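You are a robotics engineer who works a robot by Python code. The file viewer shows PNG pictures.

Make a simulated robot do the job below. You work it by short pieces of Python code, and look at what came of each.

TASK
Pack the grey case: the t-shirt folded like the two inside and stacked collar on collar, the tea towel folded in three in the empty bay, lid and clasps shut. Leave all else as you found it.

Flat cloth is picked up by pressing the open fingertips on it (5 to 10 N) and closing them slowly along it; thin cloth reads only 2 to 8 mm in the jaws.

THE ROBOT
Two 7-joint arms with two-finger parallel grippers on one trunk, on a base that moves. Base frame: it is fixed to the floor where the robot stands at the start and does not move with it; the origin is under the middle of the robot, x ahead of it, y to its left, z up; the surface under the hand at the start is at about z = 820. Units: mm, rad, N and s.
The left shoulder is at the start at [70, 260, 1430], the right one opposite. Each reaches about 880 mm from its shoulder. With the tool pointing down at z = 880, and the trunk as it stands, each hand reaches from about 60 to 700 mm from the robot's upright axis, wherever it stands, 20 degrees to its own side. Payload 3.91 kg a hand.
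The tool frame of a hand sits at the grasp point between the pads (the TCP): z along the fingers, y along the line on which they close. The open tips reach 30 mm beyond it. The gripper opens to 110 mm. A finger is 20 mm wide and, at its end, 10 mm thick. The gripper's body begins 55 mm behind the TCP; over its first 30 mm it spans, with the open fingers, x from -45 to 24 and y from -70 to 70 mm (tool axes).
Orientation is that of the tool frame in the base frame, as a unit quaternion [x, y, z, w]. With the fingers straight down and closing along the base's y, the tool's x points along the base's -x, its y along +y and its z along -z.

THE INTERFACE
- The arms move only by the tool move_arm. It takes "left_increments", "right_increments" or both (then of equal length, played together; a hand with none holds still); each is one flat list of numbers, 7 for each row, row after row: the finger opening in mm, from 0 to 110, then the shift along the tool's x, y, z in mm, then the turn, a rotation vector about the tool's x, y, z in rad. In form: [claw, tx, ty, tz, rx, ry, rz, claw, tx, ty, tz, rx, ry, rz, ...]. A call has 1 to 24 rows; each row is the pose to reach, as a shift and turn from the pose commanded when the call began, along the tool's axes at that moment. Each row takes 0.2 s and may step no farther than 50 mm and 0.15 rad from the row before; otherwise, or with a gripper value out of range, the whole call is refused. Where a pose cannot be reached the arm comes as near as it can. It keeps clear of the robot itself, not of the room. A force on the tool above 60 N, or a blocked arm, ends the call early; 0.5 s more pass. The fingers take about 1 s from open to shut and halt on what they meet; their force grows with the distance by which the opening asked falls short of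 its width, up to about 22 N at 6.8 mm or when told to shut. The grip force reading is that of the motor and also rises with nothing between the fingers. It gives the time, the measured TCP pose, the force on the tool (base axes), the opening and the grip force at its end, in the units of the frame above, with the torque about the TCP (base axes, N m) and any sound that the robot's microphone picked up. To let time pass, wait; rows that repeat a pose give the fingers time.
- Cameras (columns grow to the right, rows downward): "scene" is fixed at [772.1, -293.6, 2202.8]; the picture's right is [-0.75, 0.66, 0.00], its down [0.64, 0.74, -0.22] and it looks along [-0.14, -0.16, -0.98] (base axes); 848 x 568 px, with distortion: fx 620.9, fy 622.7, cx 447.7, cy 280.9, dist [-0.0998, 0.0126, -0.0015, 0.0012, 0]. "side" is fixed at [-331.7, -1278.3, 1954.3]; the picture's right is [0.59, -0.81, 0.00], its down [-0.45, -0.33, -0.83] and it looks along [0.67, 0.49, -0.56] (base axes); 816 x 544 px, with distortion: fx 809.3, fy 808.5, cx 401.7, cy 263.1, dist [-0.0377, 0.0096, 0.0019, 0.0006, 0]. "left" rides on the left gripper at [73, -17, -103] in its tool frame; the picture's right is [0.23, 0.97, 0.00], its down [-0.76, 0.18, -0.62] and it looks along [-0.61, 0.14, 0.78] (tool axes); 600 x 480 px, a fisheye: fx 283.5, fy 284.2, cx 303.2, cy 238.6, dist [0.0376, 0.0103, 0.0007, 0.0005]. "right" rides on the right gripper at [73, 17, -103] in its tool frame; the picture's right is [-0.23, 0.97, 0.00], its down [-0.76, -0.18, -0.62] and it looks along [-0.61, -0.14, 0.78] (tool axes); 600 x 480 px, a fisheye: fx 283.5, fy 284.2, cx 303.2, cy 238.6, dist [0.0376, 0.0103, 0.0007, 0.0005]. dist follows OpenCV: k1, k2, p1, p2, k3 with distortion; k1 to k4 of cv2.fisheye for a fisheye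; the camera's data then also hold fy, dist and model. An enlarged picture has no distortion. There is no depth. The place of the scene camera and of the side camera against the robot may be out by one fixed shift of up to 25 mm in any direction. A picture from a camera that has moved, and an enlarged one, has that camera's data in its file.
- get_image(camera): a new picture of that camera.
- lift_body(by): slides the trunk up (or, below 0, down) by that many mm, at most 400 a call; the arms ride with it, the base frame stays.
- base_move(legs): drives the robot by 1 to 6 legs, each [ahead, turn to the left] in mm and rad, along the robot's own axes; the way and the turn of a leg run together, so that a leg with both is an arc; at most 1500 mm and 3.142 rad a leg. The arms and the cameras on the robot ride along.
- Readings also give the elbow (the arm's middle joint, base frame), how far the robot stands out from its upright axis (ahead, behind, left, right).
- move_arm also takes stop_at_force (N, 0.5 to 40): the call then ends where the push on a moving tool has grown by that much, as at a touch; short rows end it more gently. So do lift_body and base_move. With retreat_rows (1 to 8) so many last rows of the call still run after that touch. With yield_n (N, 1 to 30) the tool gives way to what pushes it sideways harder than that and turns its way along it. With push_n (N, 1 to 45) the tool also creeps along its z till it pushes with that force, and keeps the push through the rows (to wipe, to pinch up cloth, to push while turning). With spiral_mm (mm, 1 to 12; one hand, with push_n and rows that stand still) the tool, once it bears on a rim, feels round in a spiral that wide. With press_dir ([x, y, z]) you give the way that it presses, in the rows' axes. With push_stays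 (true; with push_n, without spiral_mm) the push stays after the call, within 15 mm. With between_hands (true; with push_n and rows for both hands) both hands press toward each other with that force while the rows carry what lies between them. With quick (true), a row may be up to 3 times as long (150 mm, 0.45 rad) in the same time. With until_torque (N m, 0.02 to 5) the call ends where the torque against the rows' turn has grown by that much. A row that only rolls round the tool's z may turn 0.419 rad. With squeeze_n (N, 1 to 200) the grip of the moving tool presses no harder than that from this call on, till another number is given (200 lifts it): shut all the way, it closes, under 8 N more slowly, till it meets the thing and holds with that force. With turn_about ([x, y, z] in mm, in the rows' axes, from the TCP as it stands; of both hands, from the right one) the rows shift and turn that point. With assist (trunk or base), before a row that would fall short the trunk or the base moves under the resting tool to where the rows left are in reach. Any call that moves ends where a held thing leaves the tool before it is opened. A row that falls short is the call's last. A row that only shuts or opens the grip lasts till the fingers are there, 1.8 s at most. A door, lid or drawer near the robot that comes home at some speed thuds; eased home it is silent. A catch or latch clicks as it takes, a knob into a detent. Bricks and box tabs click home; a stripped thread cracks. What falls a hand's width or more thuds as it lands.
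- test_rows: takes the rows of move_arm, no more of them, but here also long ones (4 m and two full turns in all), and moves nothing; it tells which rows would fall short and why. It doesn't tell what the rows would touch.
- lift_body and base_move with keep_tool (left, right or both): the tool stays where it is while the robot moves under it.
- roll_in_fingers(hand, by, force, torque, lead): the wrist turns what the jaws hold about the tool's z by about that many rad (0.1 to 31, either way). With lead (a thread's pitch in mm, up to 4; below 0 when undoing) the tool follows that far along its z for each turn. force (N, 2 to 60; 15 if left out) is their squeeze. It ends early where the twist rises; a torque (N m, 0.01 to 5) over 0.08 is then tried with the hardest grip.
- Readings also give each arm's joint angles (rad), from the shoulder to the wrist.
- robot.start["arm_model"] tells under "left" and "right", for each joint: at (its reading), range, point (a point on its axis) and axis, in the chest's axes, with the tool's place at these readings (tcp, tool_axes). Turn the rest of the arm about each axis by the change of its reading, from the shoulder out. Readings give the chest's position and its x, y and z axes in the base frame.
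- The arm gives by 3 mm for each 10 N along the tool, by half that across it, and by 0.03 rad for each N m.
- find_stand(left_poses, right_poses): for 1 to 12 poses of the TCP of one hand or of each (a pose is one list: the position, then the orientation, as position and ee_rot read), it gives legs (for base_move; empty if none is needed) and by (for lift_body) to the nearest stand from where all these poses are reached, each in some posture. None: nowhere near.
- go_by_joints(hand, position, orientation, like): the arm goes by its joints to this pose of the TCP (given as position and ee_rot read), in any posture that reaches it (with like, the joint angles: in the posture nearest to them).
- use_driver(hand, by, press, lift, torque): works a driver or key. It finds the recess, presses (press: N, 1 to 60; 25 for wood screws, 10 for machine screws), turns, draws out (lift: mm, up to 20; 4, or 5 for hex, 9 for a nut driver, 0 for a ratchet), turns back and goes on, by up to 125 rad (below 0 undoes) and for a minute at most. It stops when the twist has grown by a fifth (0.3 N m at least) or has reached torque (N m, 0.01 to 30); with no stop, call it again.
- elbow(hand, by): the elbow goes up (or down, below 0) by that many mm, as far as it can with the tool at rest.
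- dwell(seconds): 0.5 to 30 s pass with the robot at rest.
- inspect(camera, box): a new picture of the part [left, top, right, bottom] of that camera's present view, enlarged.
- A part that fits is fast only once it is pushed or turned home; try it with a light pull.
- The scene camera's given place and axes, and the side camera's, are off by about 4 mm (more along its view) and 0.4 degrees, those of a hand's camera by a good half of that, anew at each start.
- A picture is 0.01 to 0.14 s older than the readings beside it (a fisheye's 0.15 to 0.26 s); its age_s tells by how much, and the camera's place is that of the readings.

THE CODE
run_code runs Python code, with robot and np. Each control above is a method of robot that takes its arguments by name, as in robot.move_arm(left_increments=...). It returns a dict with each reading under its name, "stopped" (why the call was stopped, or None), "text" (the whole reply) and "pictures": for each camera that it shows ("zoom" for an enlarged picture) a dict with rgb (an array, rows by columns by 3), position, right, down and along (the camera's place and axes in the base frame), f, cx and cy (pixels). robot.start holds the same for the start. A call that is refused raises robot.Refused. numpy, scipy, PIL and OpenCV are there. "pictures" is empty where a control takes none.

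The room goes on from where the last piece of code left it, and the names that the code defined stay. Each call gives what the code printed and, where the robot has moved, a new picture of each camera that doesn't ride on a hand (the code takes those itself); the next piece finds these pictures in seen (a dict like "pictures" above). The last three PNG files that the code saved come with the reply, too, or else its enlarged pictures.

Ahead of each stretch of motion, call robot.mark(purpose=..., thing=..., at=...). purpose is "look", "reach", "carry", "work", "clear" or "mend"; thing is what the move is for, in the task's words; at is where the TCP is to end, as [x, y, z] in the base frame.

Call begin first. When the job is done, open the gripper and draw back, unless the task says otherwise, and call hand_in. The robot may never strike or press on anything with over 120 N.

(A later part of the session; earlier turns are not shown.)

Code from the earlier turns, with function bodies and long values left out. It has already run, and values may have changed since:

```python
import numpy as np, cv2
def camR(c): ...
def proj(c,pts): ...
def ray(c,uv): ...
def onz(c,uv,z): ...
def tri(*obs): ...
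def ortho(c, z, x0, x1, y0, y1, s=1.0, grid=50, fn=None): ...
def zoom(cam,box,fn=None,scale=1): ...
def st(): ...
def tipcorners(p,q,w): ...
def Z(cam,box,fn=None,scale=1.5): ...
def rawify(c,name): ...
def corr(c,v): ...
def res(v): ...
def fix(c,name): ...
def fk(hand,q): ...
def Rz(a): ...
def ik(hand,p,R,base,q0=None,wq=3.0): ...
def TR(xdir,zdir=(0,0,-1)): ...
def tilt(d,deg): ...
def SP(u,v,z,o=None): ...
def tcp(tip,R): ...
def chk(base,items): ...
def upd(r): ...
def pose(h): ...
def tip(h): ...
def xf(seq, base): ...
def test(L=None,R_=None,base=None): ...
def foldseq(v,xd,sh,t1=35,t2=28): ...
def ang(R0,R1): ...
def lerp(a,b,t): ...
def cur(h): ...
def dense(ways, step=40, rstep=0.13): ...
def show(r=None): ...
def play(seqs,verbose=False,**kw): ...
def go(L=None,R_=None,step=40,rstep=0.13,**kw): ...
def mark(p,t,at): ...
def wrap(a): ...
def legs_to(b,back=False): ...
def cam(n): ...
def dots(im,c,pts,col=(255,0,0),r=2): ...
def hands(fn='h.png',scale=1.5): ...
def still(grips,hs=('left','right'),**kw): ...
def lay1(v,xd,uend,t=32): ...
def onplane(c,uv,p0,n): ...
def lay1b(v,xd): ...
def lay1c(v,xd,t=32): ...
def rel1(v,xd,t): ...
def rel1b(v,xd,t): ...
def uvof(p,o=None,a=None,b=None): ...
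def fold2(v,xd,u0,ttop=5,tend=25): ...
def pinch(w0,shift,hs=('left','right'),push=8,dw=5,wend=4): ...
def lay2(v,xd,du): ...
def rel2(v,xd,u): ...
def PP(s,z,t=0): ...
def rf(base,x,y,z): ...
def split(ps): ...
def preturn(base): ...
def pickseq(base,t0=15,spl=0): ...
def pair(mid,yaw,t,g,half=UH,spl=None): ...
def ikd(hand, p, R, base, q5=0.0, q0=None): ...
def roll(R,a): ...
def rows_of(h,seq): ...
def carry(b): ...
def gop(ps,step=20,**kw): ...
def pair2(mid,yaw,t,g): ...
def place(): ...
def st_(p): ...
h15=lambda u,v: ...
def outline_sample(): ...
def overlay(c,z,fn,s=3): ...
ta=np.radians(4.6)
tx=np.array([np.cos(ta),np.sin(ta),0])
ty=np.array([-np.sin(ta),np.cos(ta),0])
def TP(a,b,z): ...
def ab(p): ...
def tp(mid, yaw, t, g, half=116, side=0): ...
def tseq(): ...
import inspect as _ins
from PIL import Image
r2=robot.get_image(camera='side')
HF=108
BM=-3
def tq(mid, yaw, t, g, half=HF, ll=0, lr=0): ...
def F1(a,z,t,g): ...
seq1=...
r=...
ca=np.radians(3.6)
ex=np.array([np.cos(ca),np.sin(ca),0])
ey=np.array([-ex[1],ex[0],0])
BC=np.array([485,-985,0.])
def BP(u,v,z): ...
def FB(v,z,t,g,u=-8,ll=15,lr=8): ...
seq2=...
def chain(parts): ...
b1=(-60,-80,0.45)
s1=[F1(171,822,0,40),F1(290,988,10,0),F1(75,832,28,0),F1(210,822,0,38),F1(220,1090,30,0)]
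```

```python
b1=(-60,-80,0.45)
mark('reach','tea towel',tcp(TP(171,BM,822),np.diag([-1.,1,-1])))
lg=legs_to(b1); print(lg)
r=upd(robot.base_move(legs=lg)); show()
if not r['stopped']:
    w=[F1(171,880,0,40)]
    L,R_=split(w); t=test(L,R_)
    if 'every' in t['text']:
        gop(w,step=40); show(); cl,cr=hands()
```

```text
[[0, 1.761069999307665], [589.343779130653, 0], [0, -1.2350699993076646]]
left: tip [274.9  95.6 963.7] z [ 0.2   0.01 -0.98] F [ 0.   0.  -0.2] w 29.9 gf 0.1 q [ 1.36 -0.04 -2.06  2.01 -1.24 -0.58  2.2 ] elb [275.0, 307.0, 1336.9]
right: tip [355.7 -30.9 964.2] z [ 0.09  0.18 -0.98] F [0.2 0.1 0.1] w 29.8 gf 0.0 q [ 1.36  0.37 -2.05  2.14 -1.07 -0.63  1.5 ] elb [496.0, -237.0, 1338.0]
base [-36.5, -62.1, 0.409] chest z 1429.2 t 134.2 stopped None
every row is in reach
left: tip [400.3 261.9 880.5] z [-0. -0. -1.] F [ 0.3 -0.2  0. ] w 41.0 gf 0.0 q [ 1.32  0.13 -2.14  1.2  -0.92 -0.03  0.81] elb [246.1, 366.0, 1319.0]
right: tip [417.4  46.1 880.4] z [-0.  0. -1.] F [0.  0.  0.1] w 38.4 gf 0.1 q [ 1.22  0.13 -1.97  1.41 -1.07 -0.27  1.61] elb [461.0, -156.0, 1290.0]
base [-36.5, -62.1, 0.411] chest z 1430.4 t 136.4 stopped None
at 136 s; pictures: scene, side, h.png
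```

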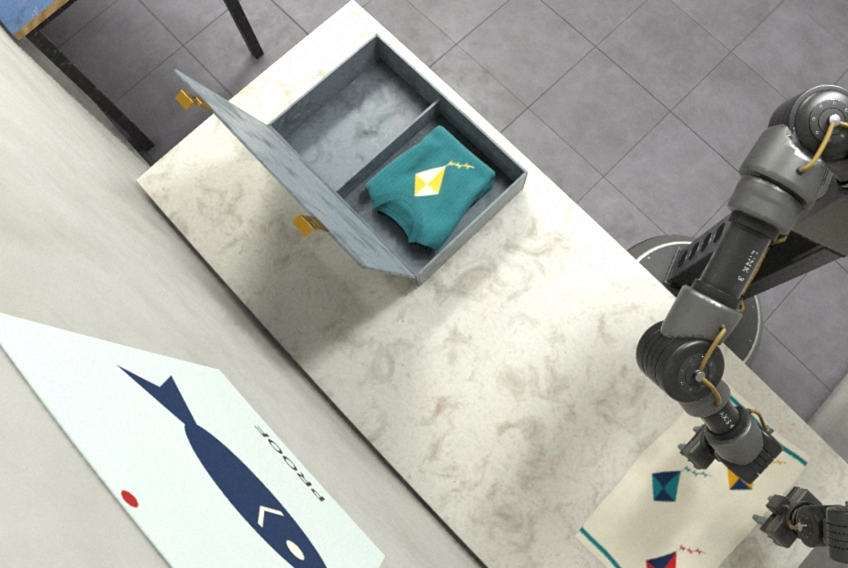

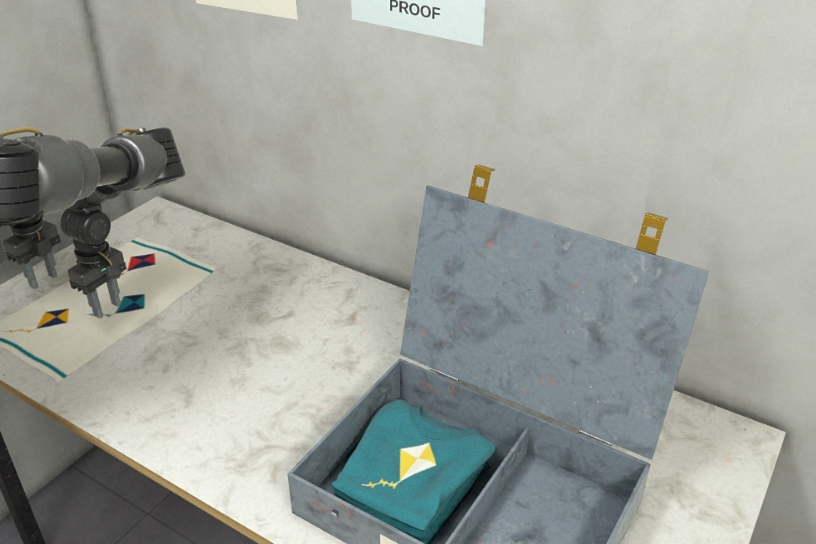

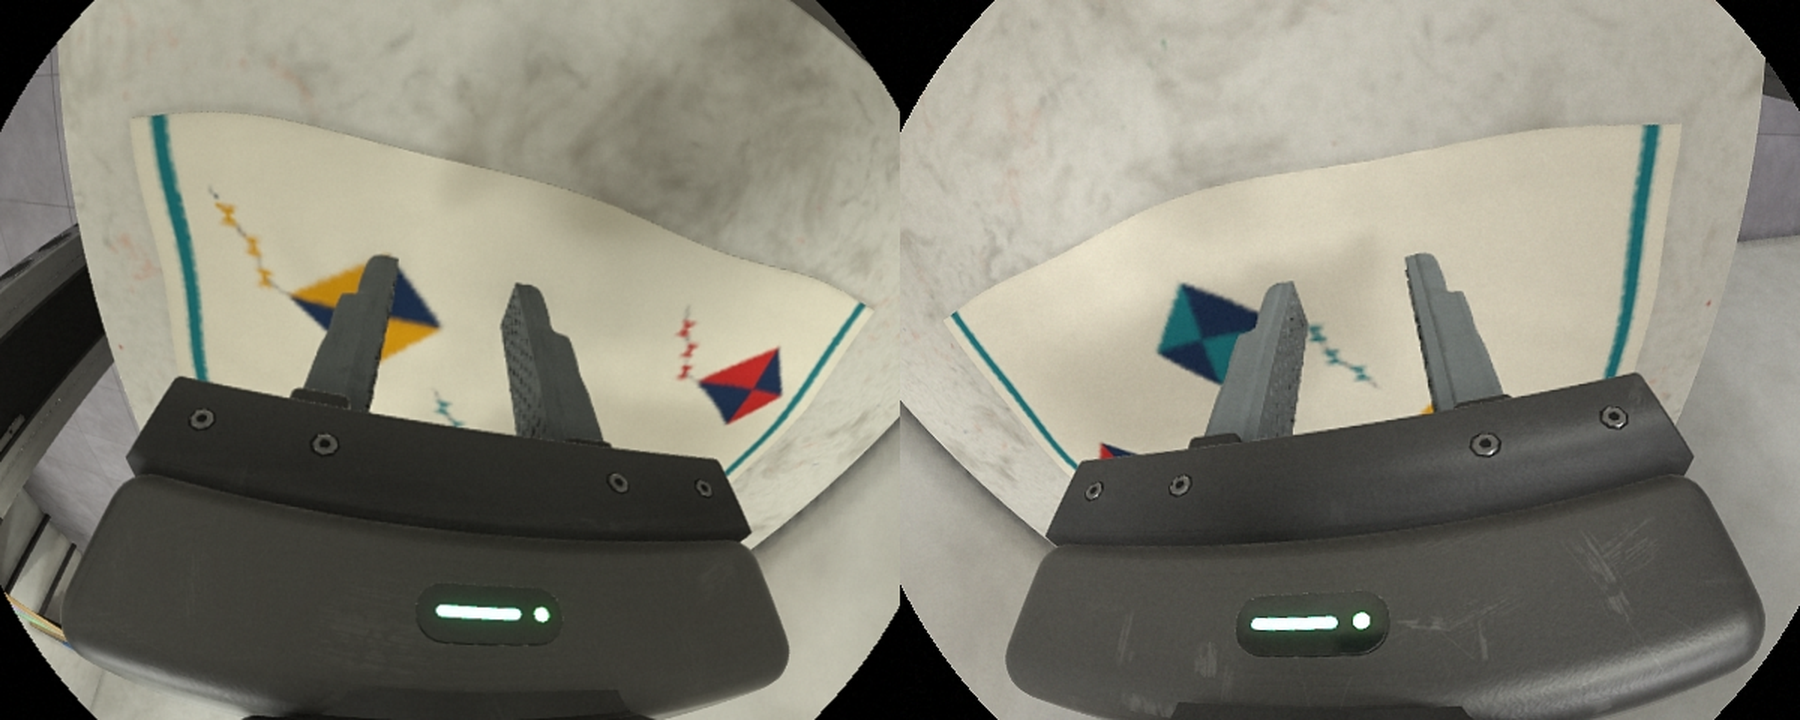

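```python
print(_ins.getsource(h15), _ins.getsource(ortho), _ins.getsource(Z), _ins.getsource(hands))
for nm,c,uv in [('NL',cl,(131,118)),('FL',cl,(873,306)),('NR',cr,(1680,125)),('FR',cr,(945,317)),('Lmid',cl,(450,161)),('Rmid',cr,(1370,163))]:
    p=onz(c,h15(*uv),821); print(nm,np.round(p,1),np.round(ab(p),1))
```

```text
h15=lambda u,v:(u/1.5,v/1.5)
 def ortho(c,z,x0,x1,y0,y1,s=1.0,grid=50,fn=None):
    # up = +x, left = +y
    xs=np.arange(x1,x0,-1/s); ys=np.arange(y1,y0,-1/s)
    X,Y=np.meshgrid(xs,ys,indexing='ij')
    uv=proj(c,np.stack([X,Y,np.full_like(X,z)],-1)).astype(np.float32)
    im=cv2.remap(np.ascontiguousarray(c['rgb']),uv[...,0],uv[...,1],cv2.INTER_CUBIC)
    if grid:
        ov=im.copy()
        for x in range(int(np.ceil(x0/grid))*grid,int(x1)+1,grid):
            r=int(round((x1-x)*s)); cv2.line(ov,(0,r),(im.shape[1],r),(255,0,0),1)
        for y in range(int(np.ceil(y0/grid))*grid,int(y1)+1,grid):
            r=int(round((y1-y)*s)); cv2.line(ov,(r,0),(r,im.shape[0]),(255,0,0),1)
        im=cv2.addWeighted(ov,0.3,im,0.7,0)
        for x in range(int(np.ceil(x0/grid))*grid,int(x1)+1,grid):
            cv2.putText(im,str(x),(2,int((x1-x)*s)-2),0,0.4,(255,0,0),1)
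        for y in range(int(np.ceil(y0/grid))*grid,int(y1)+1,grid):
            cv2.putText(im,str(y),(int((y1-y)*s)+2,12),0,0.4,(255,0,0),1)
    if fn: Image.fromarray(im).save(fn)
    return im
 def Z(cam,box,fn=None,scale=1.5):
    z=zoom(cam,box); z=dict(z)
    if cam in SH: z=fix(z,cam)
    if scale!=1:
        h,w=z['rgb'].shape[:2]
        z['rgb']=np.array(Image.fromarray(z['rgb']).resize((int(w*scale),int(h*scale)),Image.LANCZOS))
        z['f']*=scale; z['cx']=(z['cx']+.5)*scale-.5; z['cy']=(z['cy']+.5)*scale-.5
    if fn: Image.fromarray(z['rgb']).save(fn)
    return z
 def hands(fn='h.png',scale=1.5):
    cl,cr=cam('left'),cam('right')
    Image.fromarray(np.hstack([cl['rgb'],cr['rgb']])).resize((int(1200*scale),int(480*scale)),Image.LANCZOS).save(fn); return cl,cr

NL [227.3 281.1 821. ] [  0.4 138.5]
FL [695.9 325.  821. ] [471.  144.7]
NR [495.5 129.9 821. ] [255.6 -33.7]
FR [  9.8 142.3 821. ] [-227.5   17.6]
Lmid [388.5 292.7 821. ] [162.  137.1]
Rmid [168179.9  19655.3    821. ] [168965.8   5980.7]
at 136 s; pictures: none, as the robot has not moved
```

```python
for nm,c,uv in [('NR',cr,(1680-900,125)),('FR',cr,(945-900,317)),('Rmid',cr,(1370-900,163))]:
    p=onz(c,h15(*uv),821); print(nm,np.round(p,1),np.round(ab(p),1))
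a=ortho(cl,821,180,780,130,380,s=1.5); b=ortho(cr,821,180,780,-70,180,s=1.5)
Image.fromarray(np.hstack([a,b])).save('o.png')
```

```text
NR [248.8   2.9 821. ] [  -0.5 -140.5]
FR [716.8  42.1 821. ] [ 469.2 -139. ]
Rmid [405.7  15.6 821. ] [ 156.9 -140.5]
at 136 s; pictures: o.png
```

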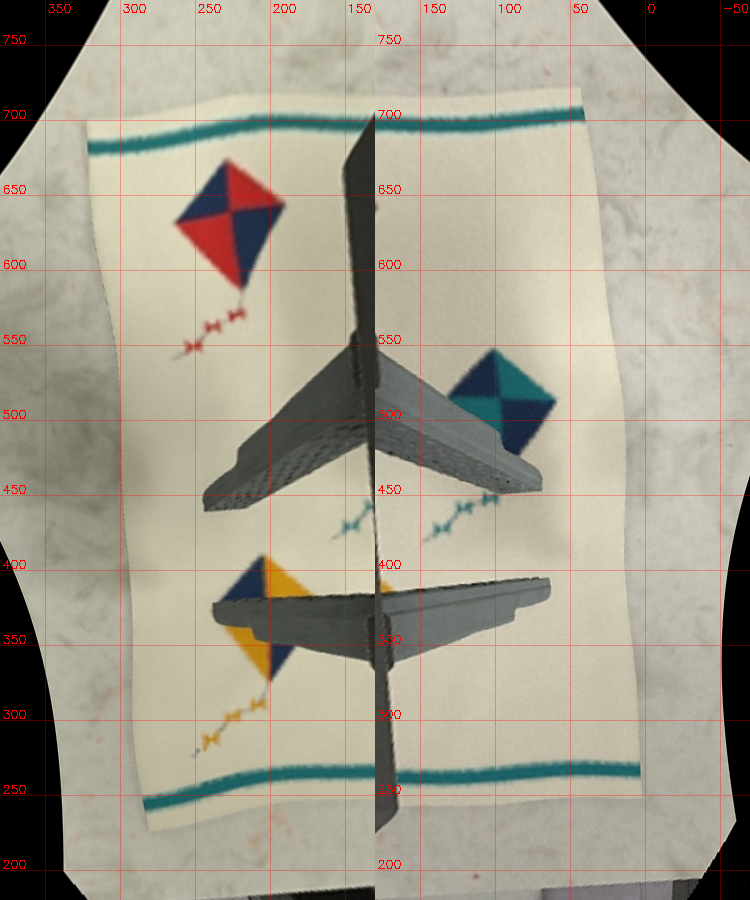

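```python
zs=Z('scene',[560,360,848,568],None,1.0); zd=Z('side',[0,220,240,400],None,1.0)
a=ortho(zs,822,180,780,-70,380,s=1.5); b=ortho(zd,822,180,780,-70,380,s=1.5)
Image.fromarray(np.hstack([a,b])).save('o.png')
```

```text
at 136 s; pictures: o.png
```

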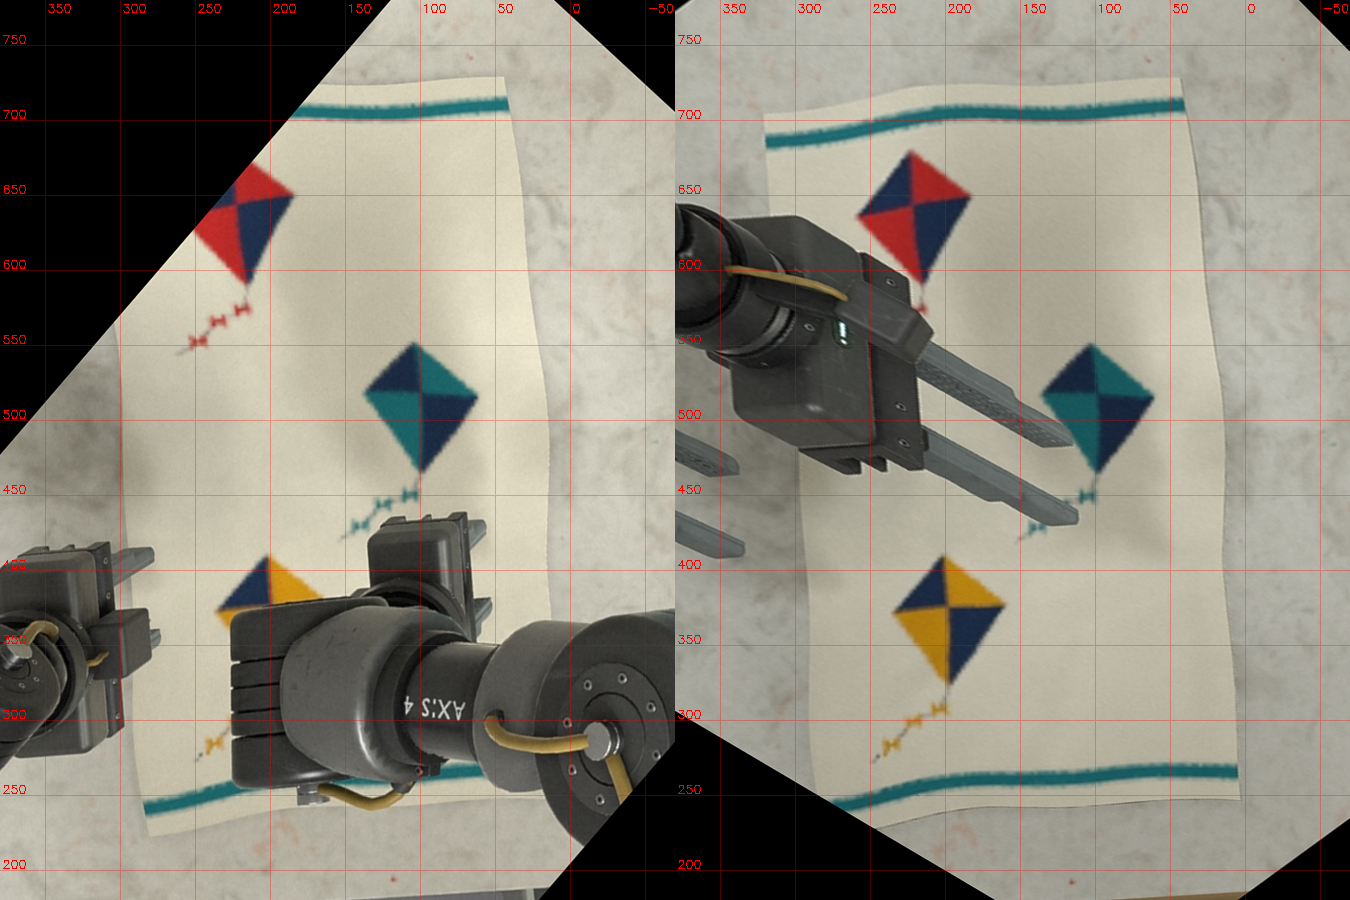

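```python
gop([F1(171,826,0,40)],step=30)
r=still([40]*5,push_n=8); show()
mark('work','tea towel',tcp(TP(75,BM,832),F1(75,832,28,0)[0][1]))
r=still([40,40,32,24,18,0,0],push_n=8); show(); cl,cr=hands()
```

```text
left: tip [399.5 260.4 821.1] z [ 0.  0. -1.] F [0.  0.4 8.4] w 38.2 gf 0.9 q [ 1.19  0.06 -2.18  0.97 -0.84  0.    0.7 ] elb [240.0, 335.0, 1272.0]
right: tip [416.9  46.4 820.2] z [-0.  0. -1.] F [1.  0.  9.9] w 38.2 gf 0.0 q [ 1.11  0.08 -2.01  1.19 -0.96 -0.26  1.46] elb [437.0, -146.0, 1250.0]
base [-36.5, -62.1, 0.411] chest z 1430.6 t 138.4 stopped None
left: tip [399.9 260.3 821.2] z [ 0.01  0.   -1.  ] F [ 1.5 -0.4  7. ] w 2.4 gf 7.5 q [ 1.19  0.06 -2.17  0.97 -0.84 -0.01  0.7 ] elb [240.0, 337.0, 1272.0]
right: tip [416.4  46.6 820.2] z [-0. -0. -1.] F [-0.9  0.3  7.8] w 2.4 gf 15.9 q [ 1.11  0.08 -2.    1.19 -0.97 -0.26  1.46] elb [436.0, -145.0, 1249.0]
base [-36.5, -62.1, 0.411] chest z 1430.4 t 146.4 stopped None
at 146 s; pictures: scene, side, h.png
```

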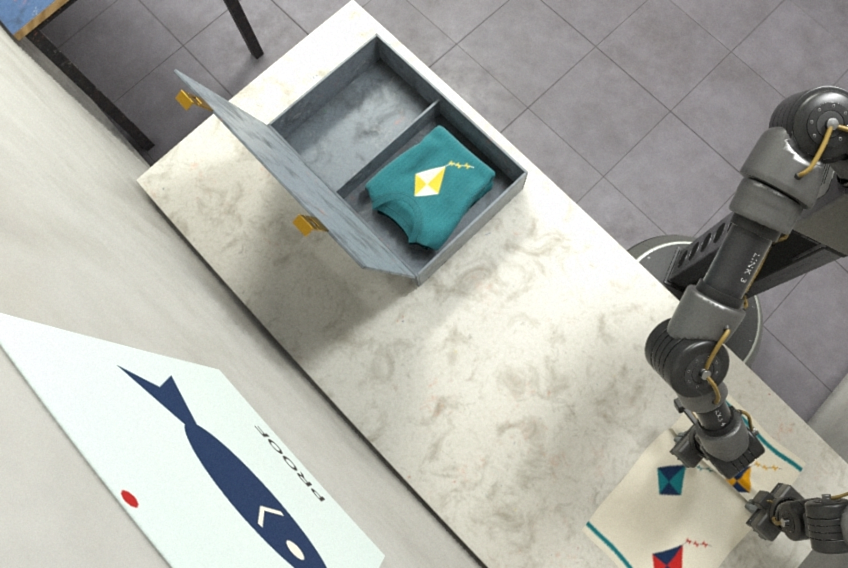

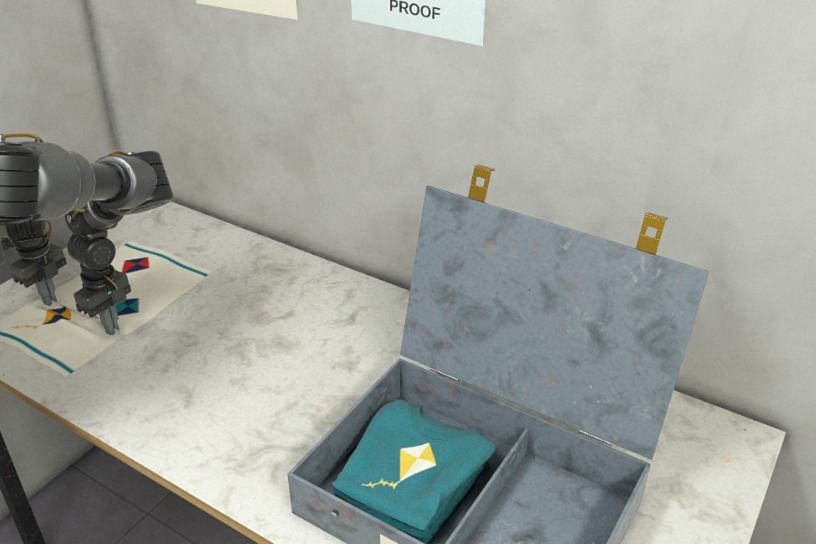

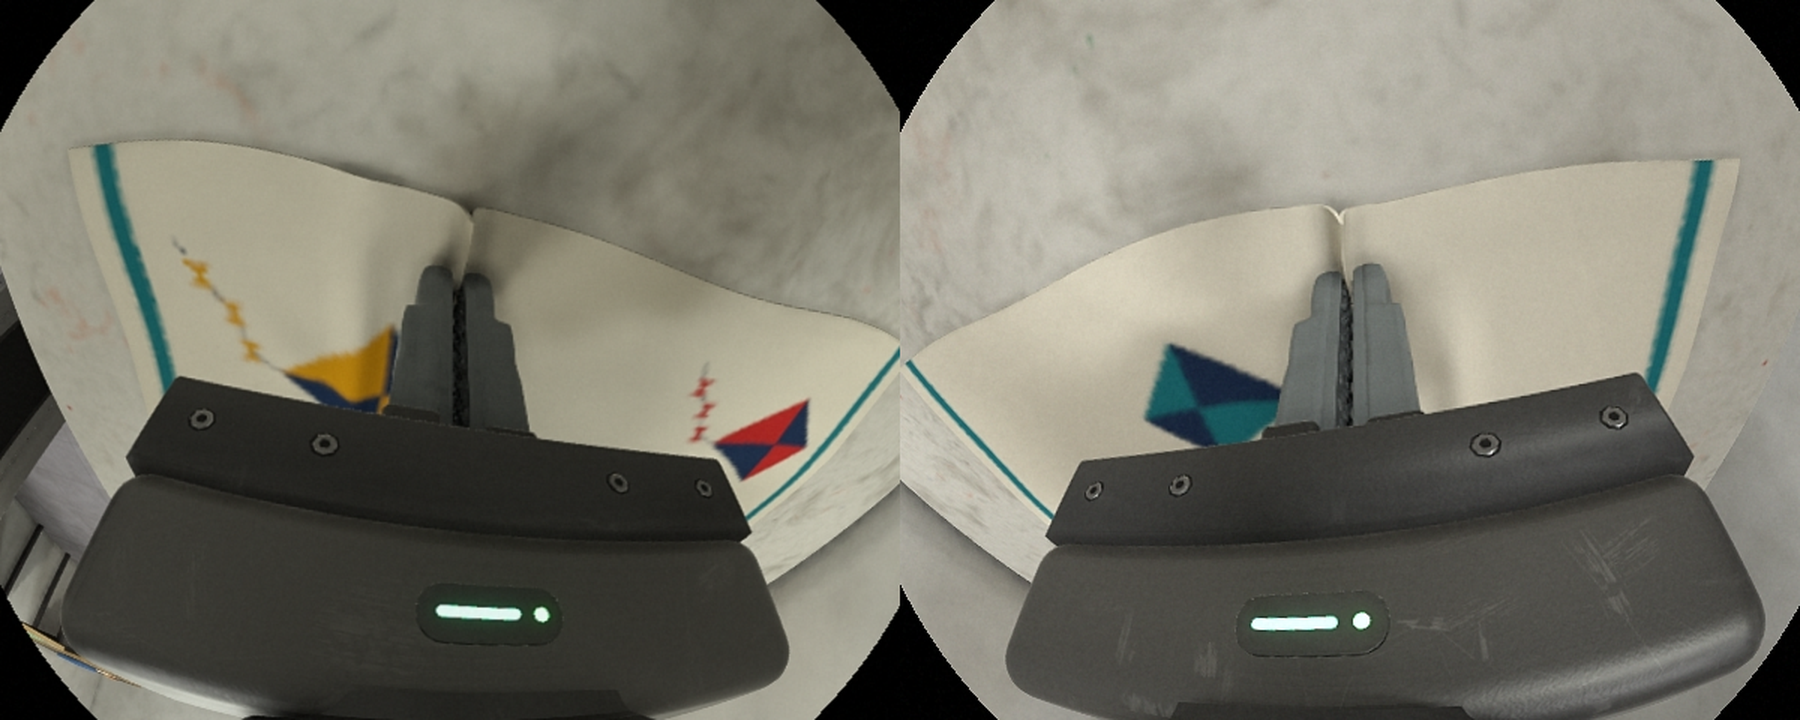

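```python
w=[F1(190,870,0,0),F1(240,940,4,0),F1(285,992,8,0)]
w2=[F1(262,970,10,0),F1(200,925,14,0),F1(130,868,22,0),F1(85,836,28,0),F1(68,832,28,0)]
L,R_=split(w+w2); t=test(L,R_)
if 'every' in t['text']:
    gop(w,step=22); show(); cl,cr=hands()
    Z('side',[0,150,260,400],'z.png',1.0)
```

```text
every row is in reach
left: tip [514.9 271.1 988.4] z [ 0.13  0.01 -0.99] F [ 0.3 -1.9 -0.1] w 2.4 gf 7.9 q [ 1.47  0.04 -2.05  0.98 -1.01  0.1   0.69] elb [272.0, 340.0, 1378.0]
right: tip [531.1  55.3 988.6] z [ 0.14  0.01 -0.99] F [-0.2  2.1 -0.3] w 2.4 gf 15.7 q [ 1.44  0.19 -1.89  1.38 -1.19 -0.21  1.52] elb [488.0, -166.0, 1369.0]
base [-36.5, -62.1, 0.411] chest z 1429.7 t 149.0 stopped None
at 150 s; pictures: scene, side, h.png, z.png
```

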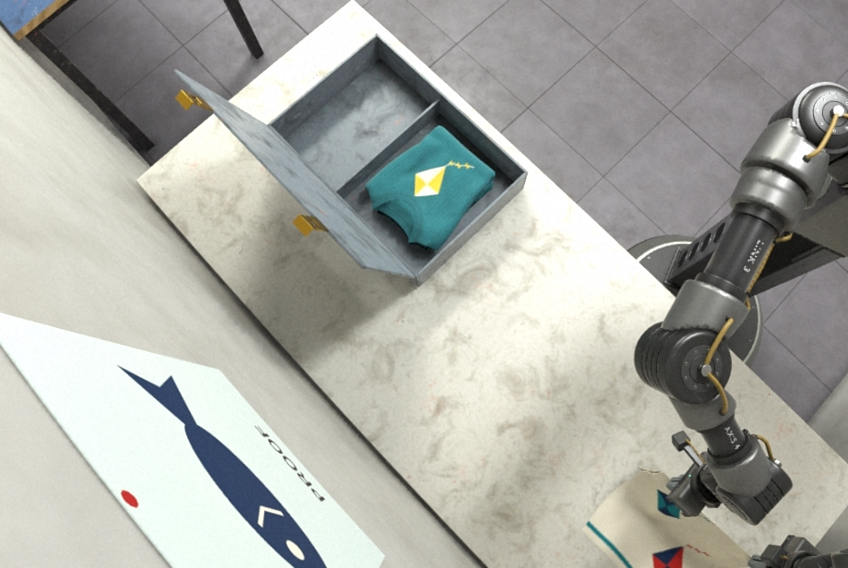

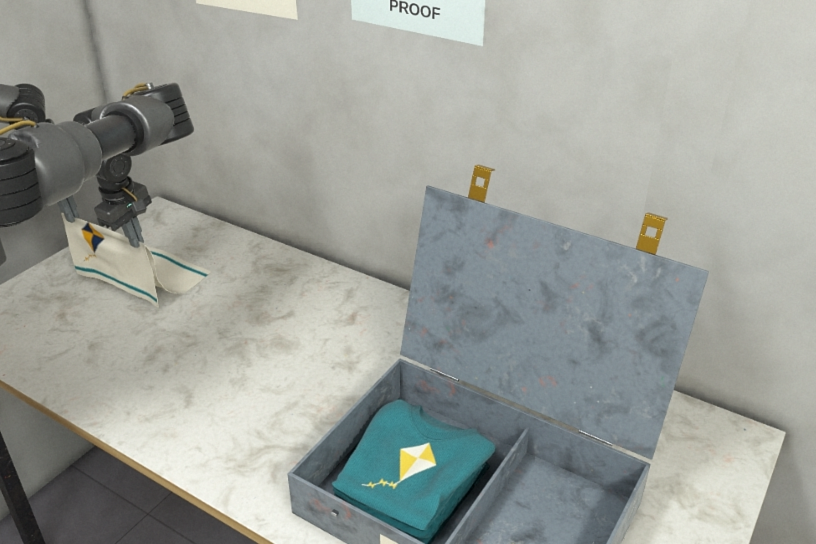

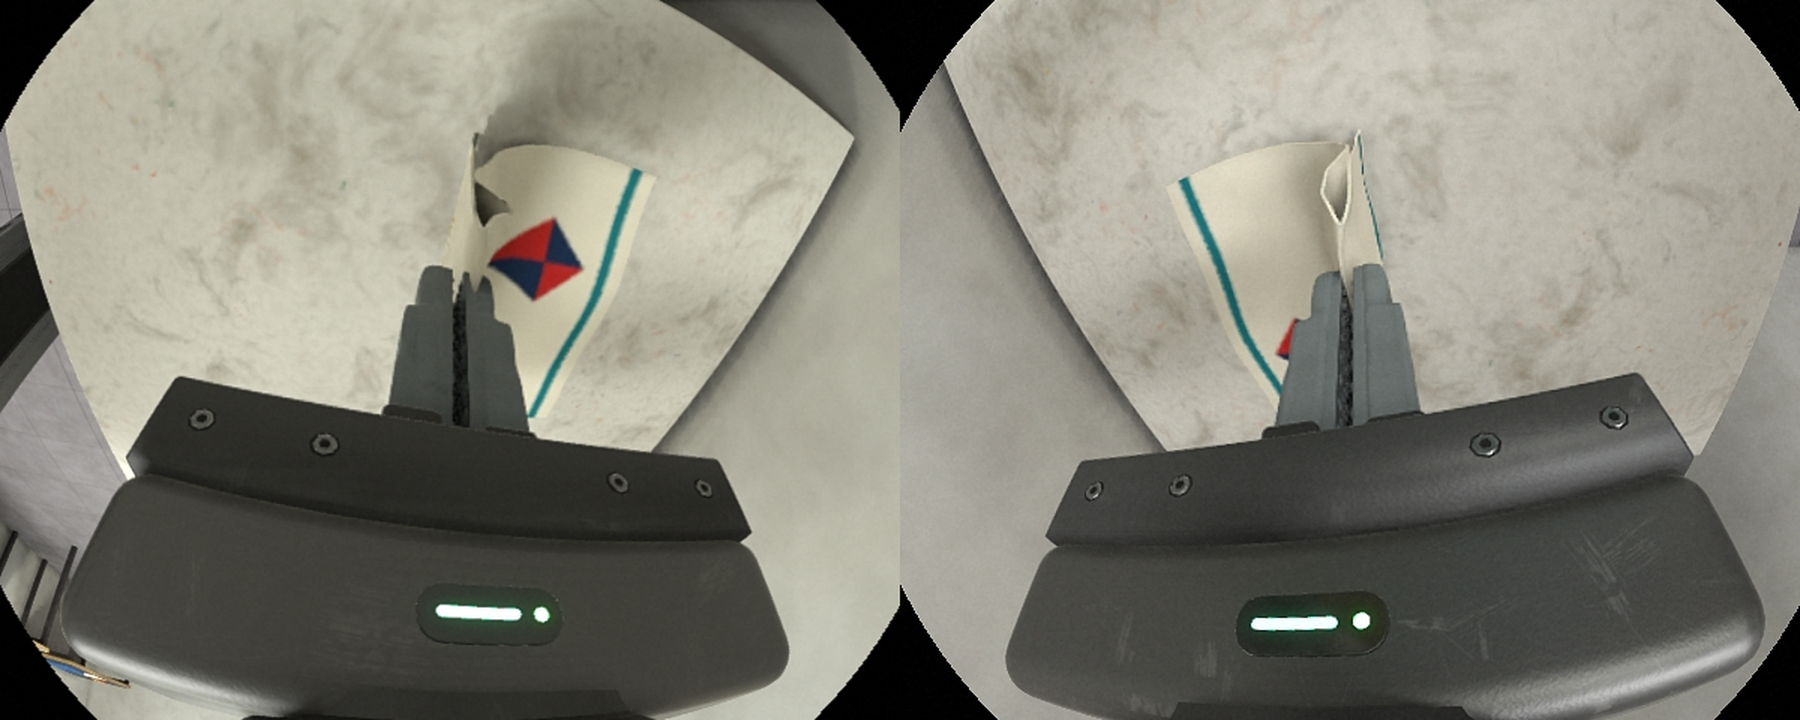

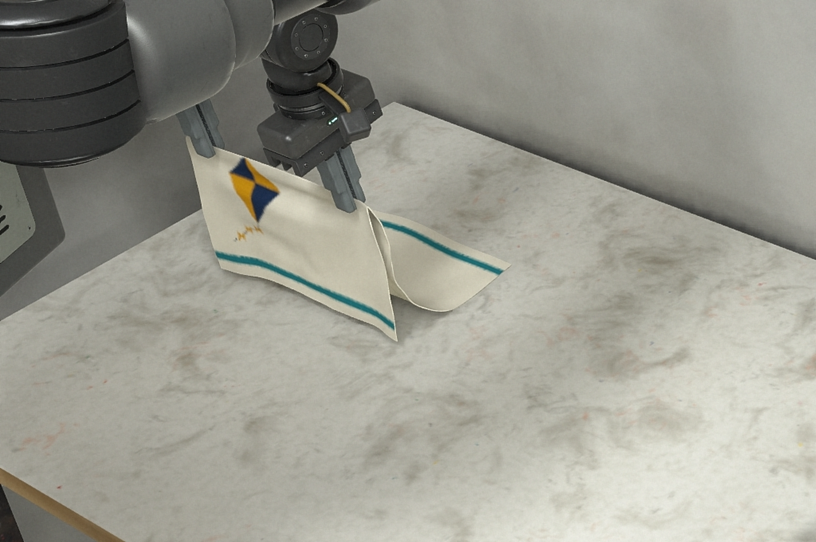

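```python
HF=107
def F1(a,z,t,g,half=None): return tq(TP(a,BM,z),ta,t,g,half=half or HF)
w2=[F1(258,972,10,0),F1(195,928,14,0),F1(125,870,22,0),F1(82,838,28,0),F1(62,832,28,0)]
gop(w2,step=20); show(); cl,cr=hands()
zd=Z('side',[0,220,240,400],'z.png',1.0)
```

```text
left: tip [291.8 252.5 830.5] z [ 0.47  0.04 -0.88] F [ 0.2 -0.5 -0.4] w 2.4 gf 7.9 q [ 1.01  0.51 -2.17  1.77 -0.19 -0.92  0.4 ] elb [114.0, 463.0, 1231.0]
right: tip [309.   37.5 831.9] z [ 0.47  0.04 -0.88] F [-0.1  1.   0. ] w 2.4 gf 15.9 q [ 0.96 -0.18 -2.2   1.5  -1.42 -0.96  2.33] elb [360.0, -74.0, 1205.0]
base [-36.5, -62.1, 0.411] chest z 1429.0 t 155.4 stopped None
at 155 s; pictures: scene, side, h.png, z.png
```

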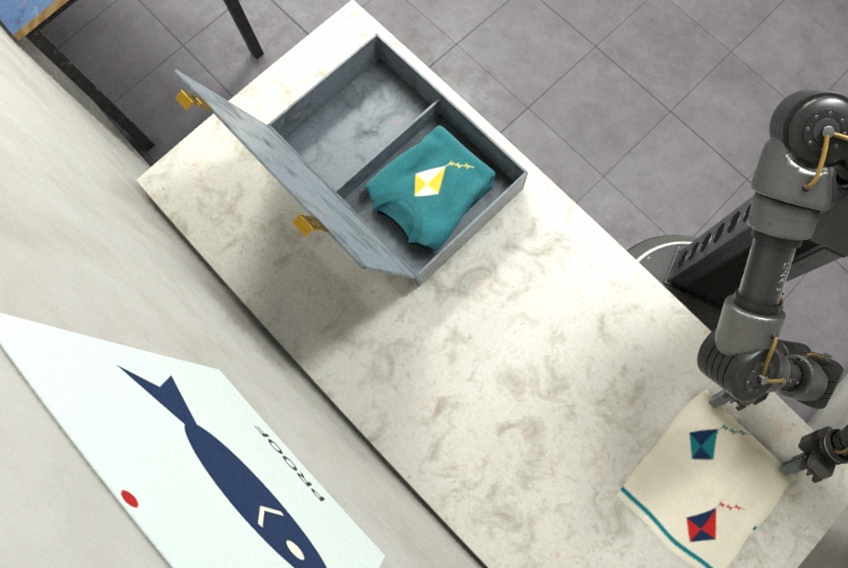

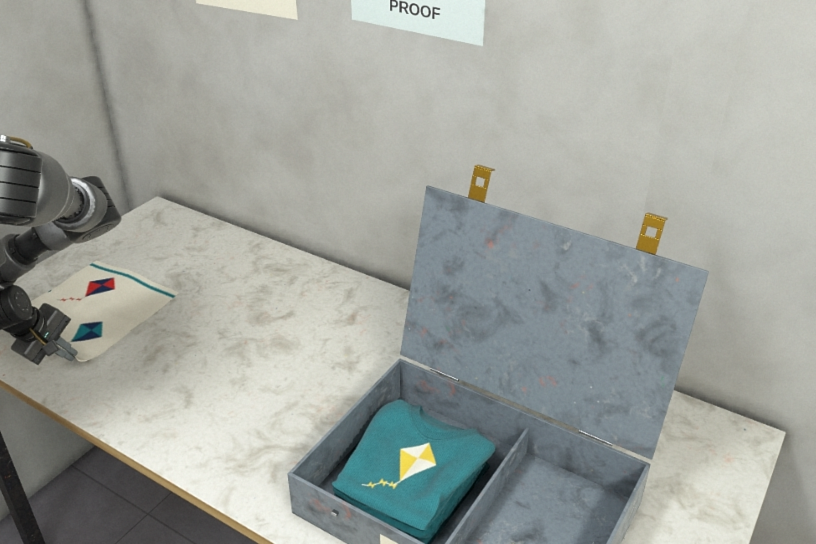

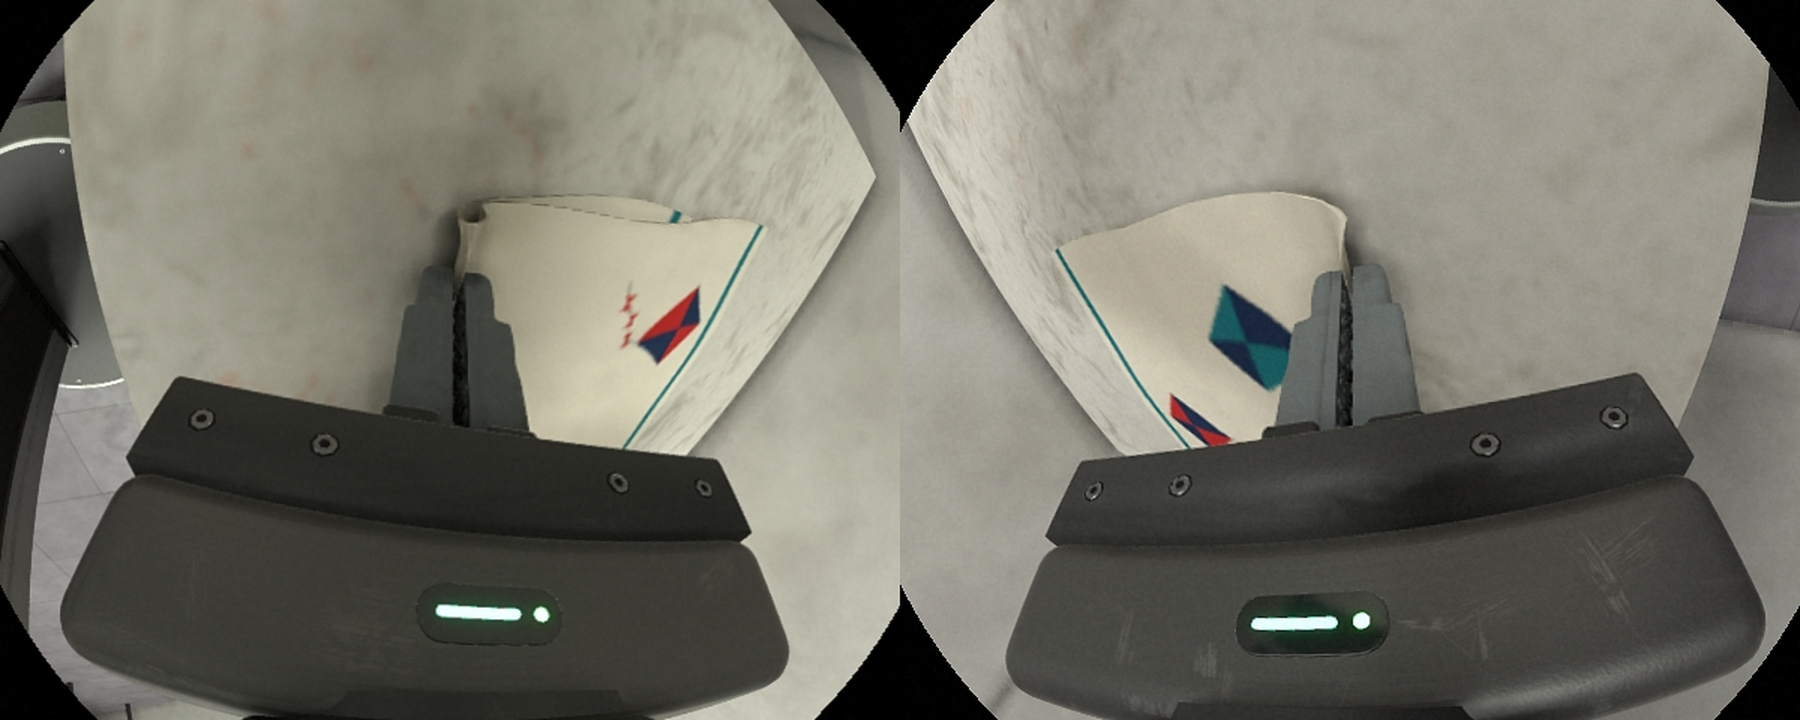

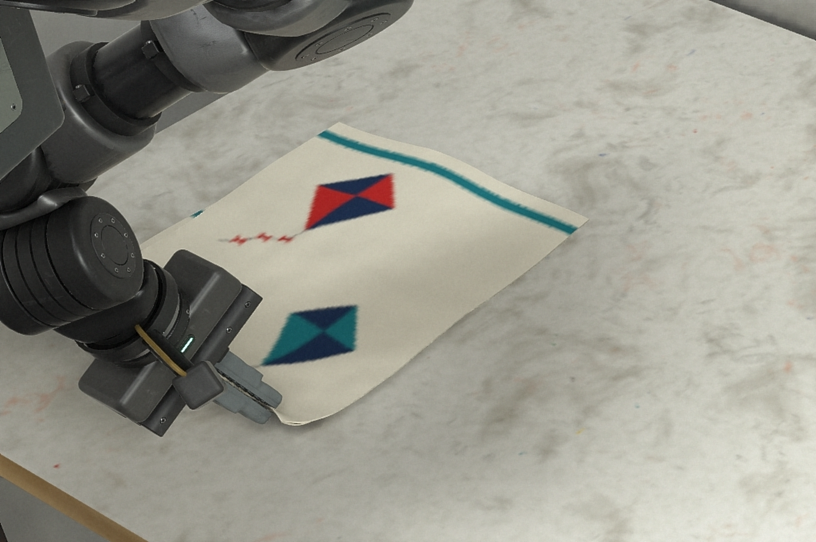

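```python
zs=Z('scene',[560,360,848,568],None,1.0)
def orthoT(c,z,a0,a1,b0,b1,s=2.0,grid=50):
    as_=np.arange(a1,a0,-1/s); bs=np.arange(b1,b0,-1/s); A,B=np.meshgrid(as_,bs,indexing='ij')
    P=TP(0,0,z)+A[...,None]*tx+B[...,None]*ty
    uv=proj(c,P).astype(np.float32); im=cv2.remap(np.ascontiguousarray(c['rgb']),uv[...,0],uv[...,1],cv2.INTER_CUBIC); ov=im.copy()
    for a in range(int(np.ceil(a0/grid))*grid,int(a1)+1,grid): r=int(round((a1-a)*s)); cv2.line(ov,(0,r),(im.shape[1],r),(255,0,0),1)
    for b in range(int(np.ceil(b0/grid))*grid,int(b1)+1,grid): r=int(round((b1-b)*s)); cv2.line(ov,(r,0),(r,im.shape[0]),(255,0,0),1)
    im=cv2.addWeighted(ov,0.25,im,0.75,0)
    for a in range(int(np.ceil(a0/grid))*grid,int(a1)+1,grid): cv2.putText(im,str(a),(2,int((a1-a)*s)-2),0,0.45,(255,0,0),1)
    for b in range(int(np.ceil(b0/grid))*grid,int(b1)+1,grid): cv2.putText(im,str(b),(int((b1-b)*s)+2,12),0,0.45,(255,0,0),1)
    return im
Image.fromarray(np.hstack([orthoT(zs,822,10,410,-180,180),orthoT(zd,822,10,410,-180,180),orthoT(cl,822,10,410,30,180)])).save('o.png')
```

```text
at 155 s; pictures: o.png
```

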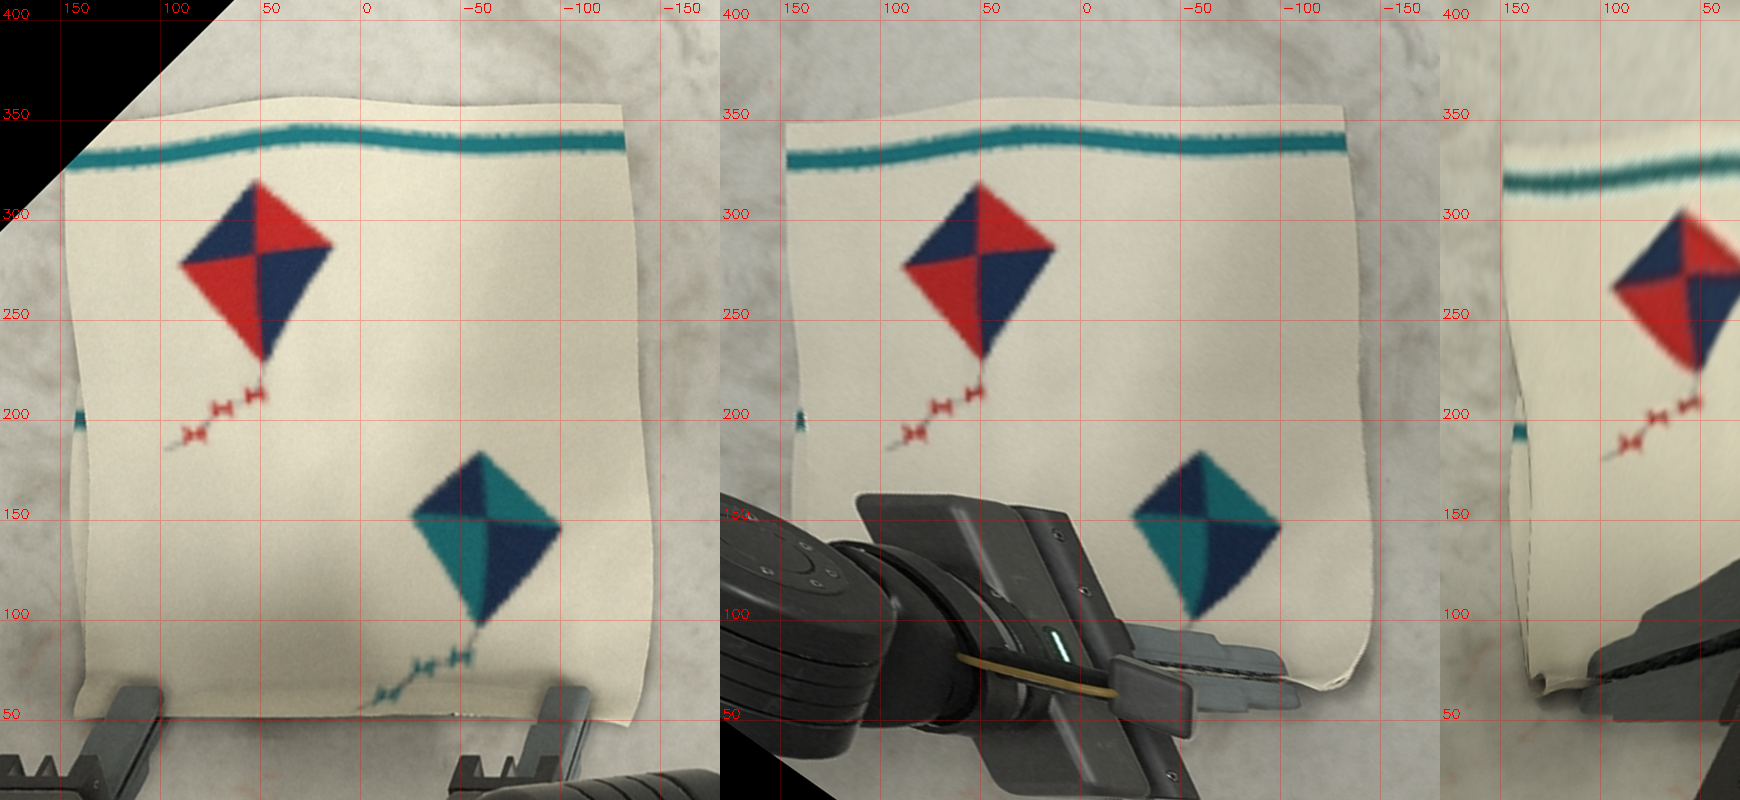

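```python
mark('clear','tea towel',tcp(TP(52,BM,862),F1(52,862,12,0)[0][1]))
w=[F1(62,835,26,22),F1(59,840,22,30),F1(51,860,13,34),F1(60,878,6,34)]
w3=[F1(130,880,0,34,108),F1(190,858,0,34,108)]
L,R_=split(w+w3); t=test(L,R_)
if 'every' in t['text']:
    still([0,14,22])
    gop(w,step=14)
    mark('reach','tea towel',tcp(TP(197,BM,822),np.diag([-1.,1,-1])))
    gop(w3,step=30); show(); cl,cr=hands()
    zs=Z('scene',[560,360,848,568],None,1.0); zd=Z('side',[0,220,240,400],None,1.0)
    Image.fromarray(np.hstack([orthoT(zs,822,10,410,-180,180),orthoT(cl,822,10,410,0,180),orthoT(cr,822,10,410,-180,0)])).save('o.png')
```

```text
every row is in reach
left: tip [419.9 262.9 857.5] z [ 0. -0. -1.] F [0.3 0.  0.1] w 32.5 gf 0.0 q [ 1.18  0.1  -1.91  0.95 -1.04 -0.11  0.56] elb [237.0, 347.0, 1274.0]
right: tip [436.7  47.4 857.5] z [ 0.  0. -1.] F [ 0.  -0.4  0.4] w 32.3 gf 0.0 q [ 1.21  0.11 -2.02  1.28 -1.   -0.22  1.52] elb [455.0, -148.0, 1282.0]
base [-36.5, -62.1, 0.411] chest z 1428.7 t 161.0 stopped None
at 161 s; pictures: scene, side, h.png, o.png
```

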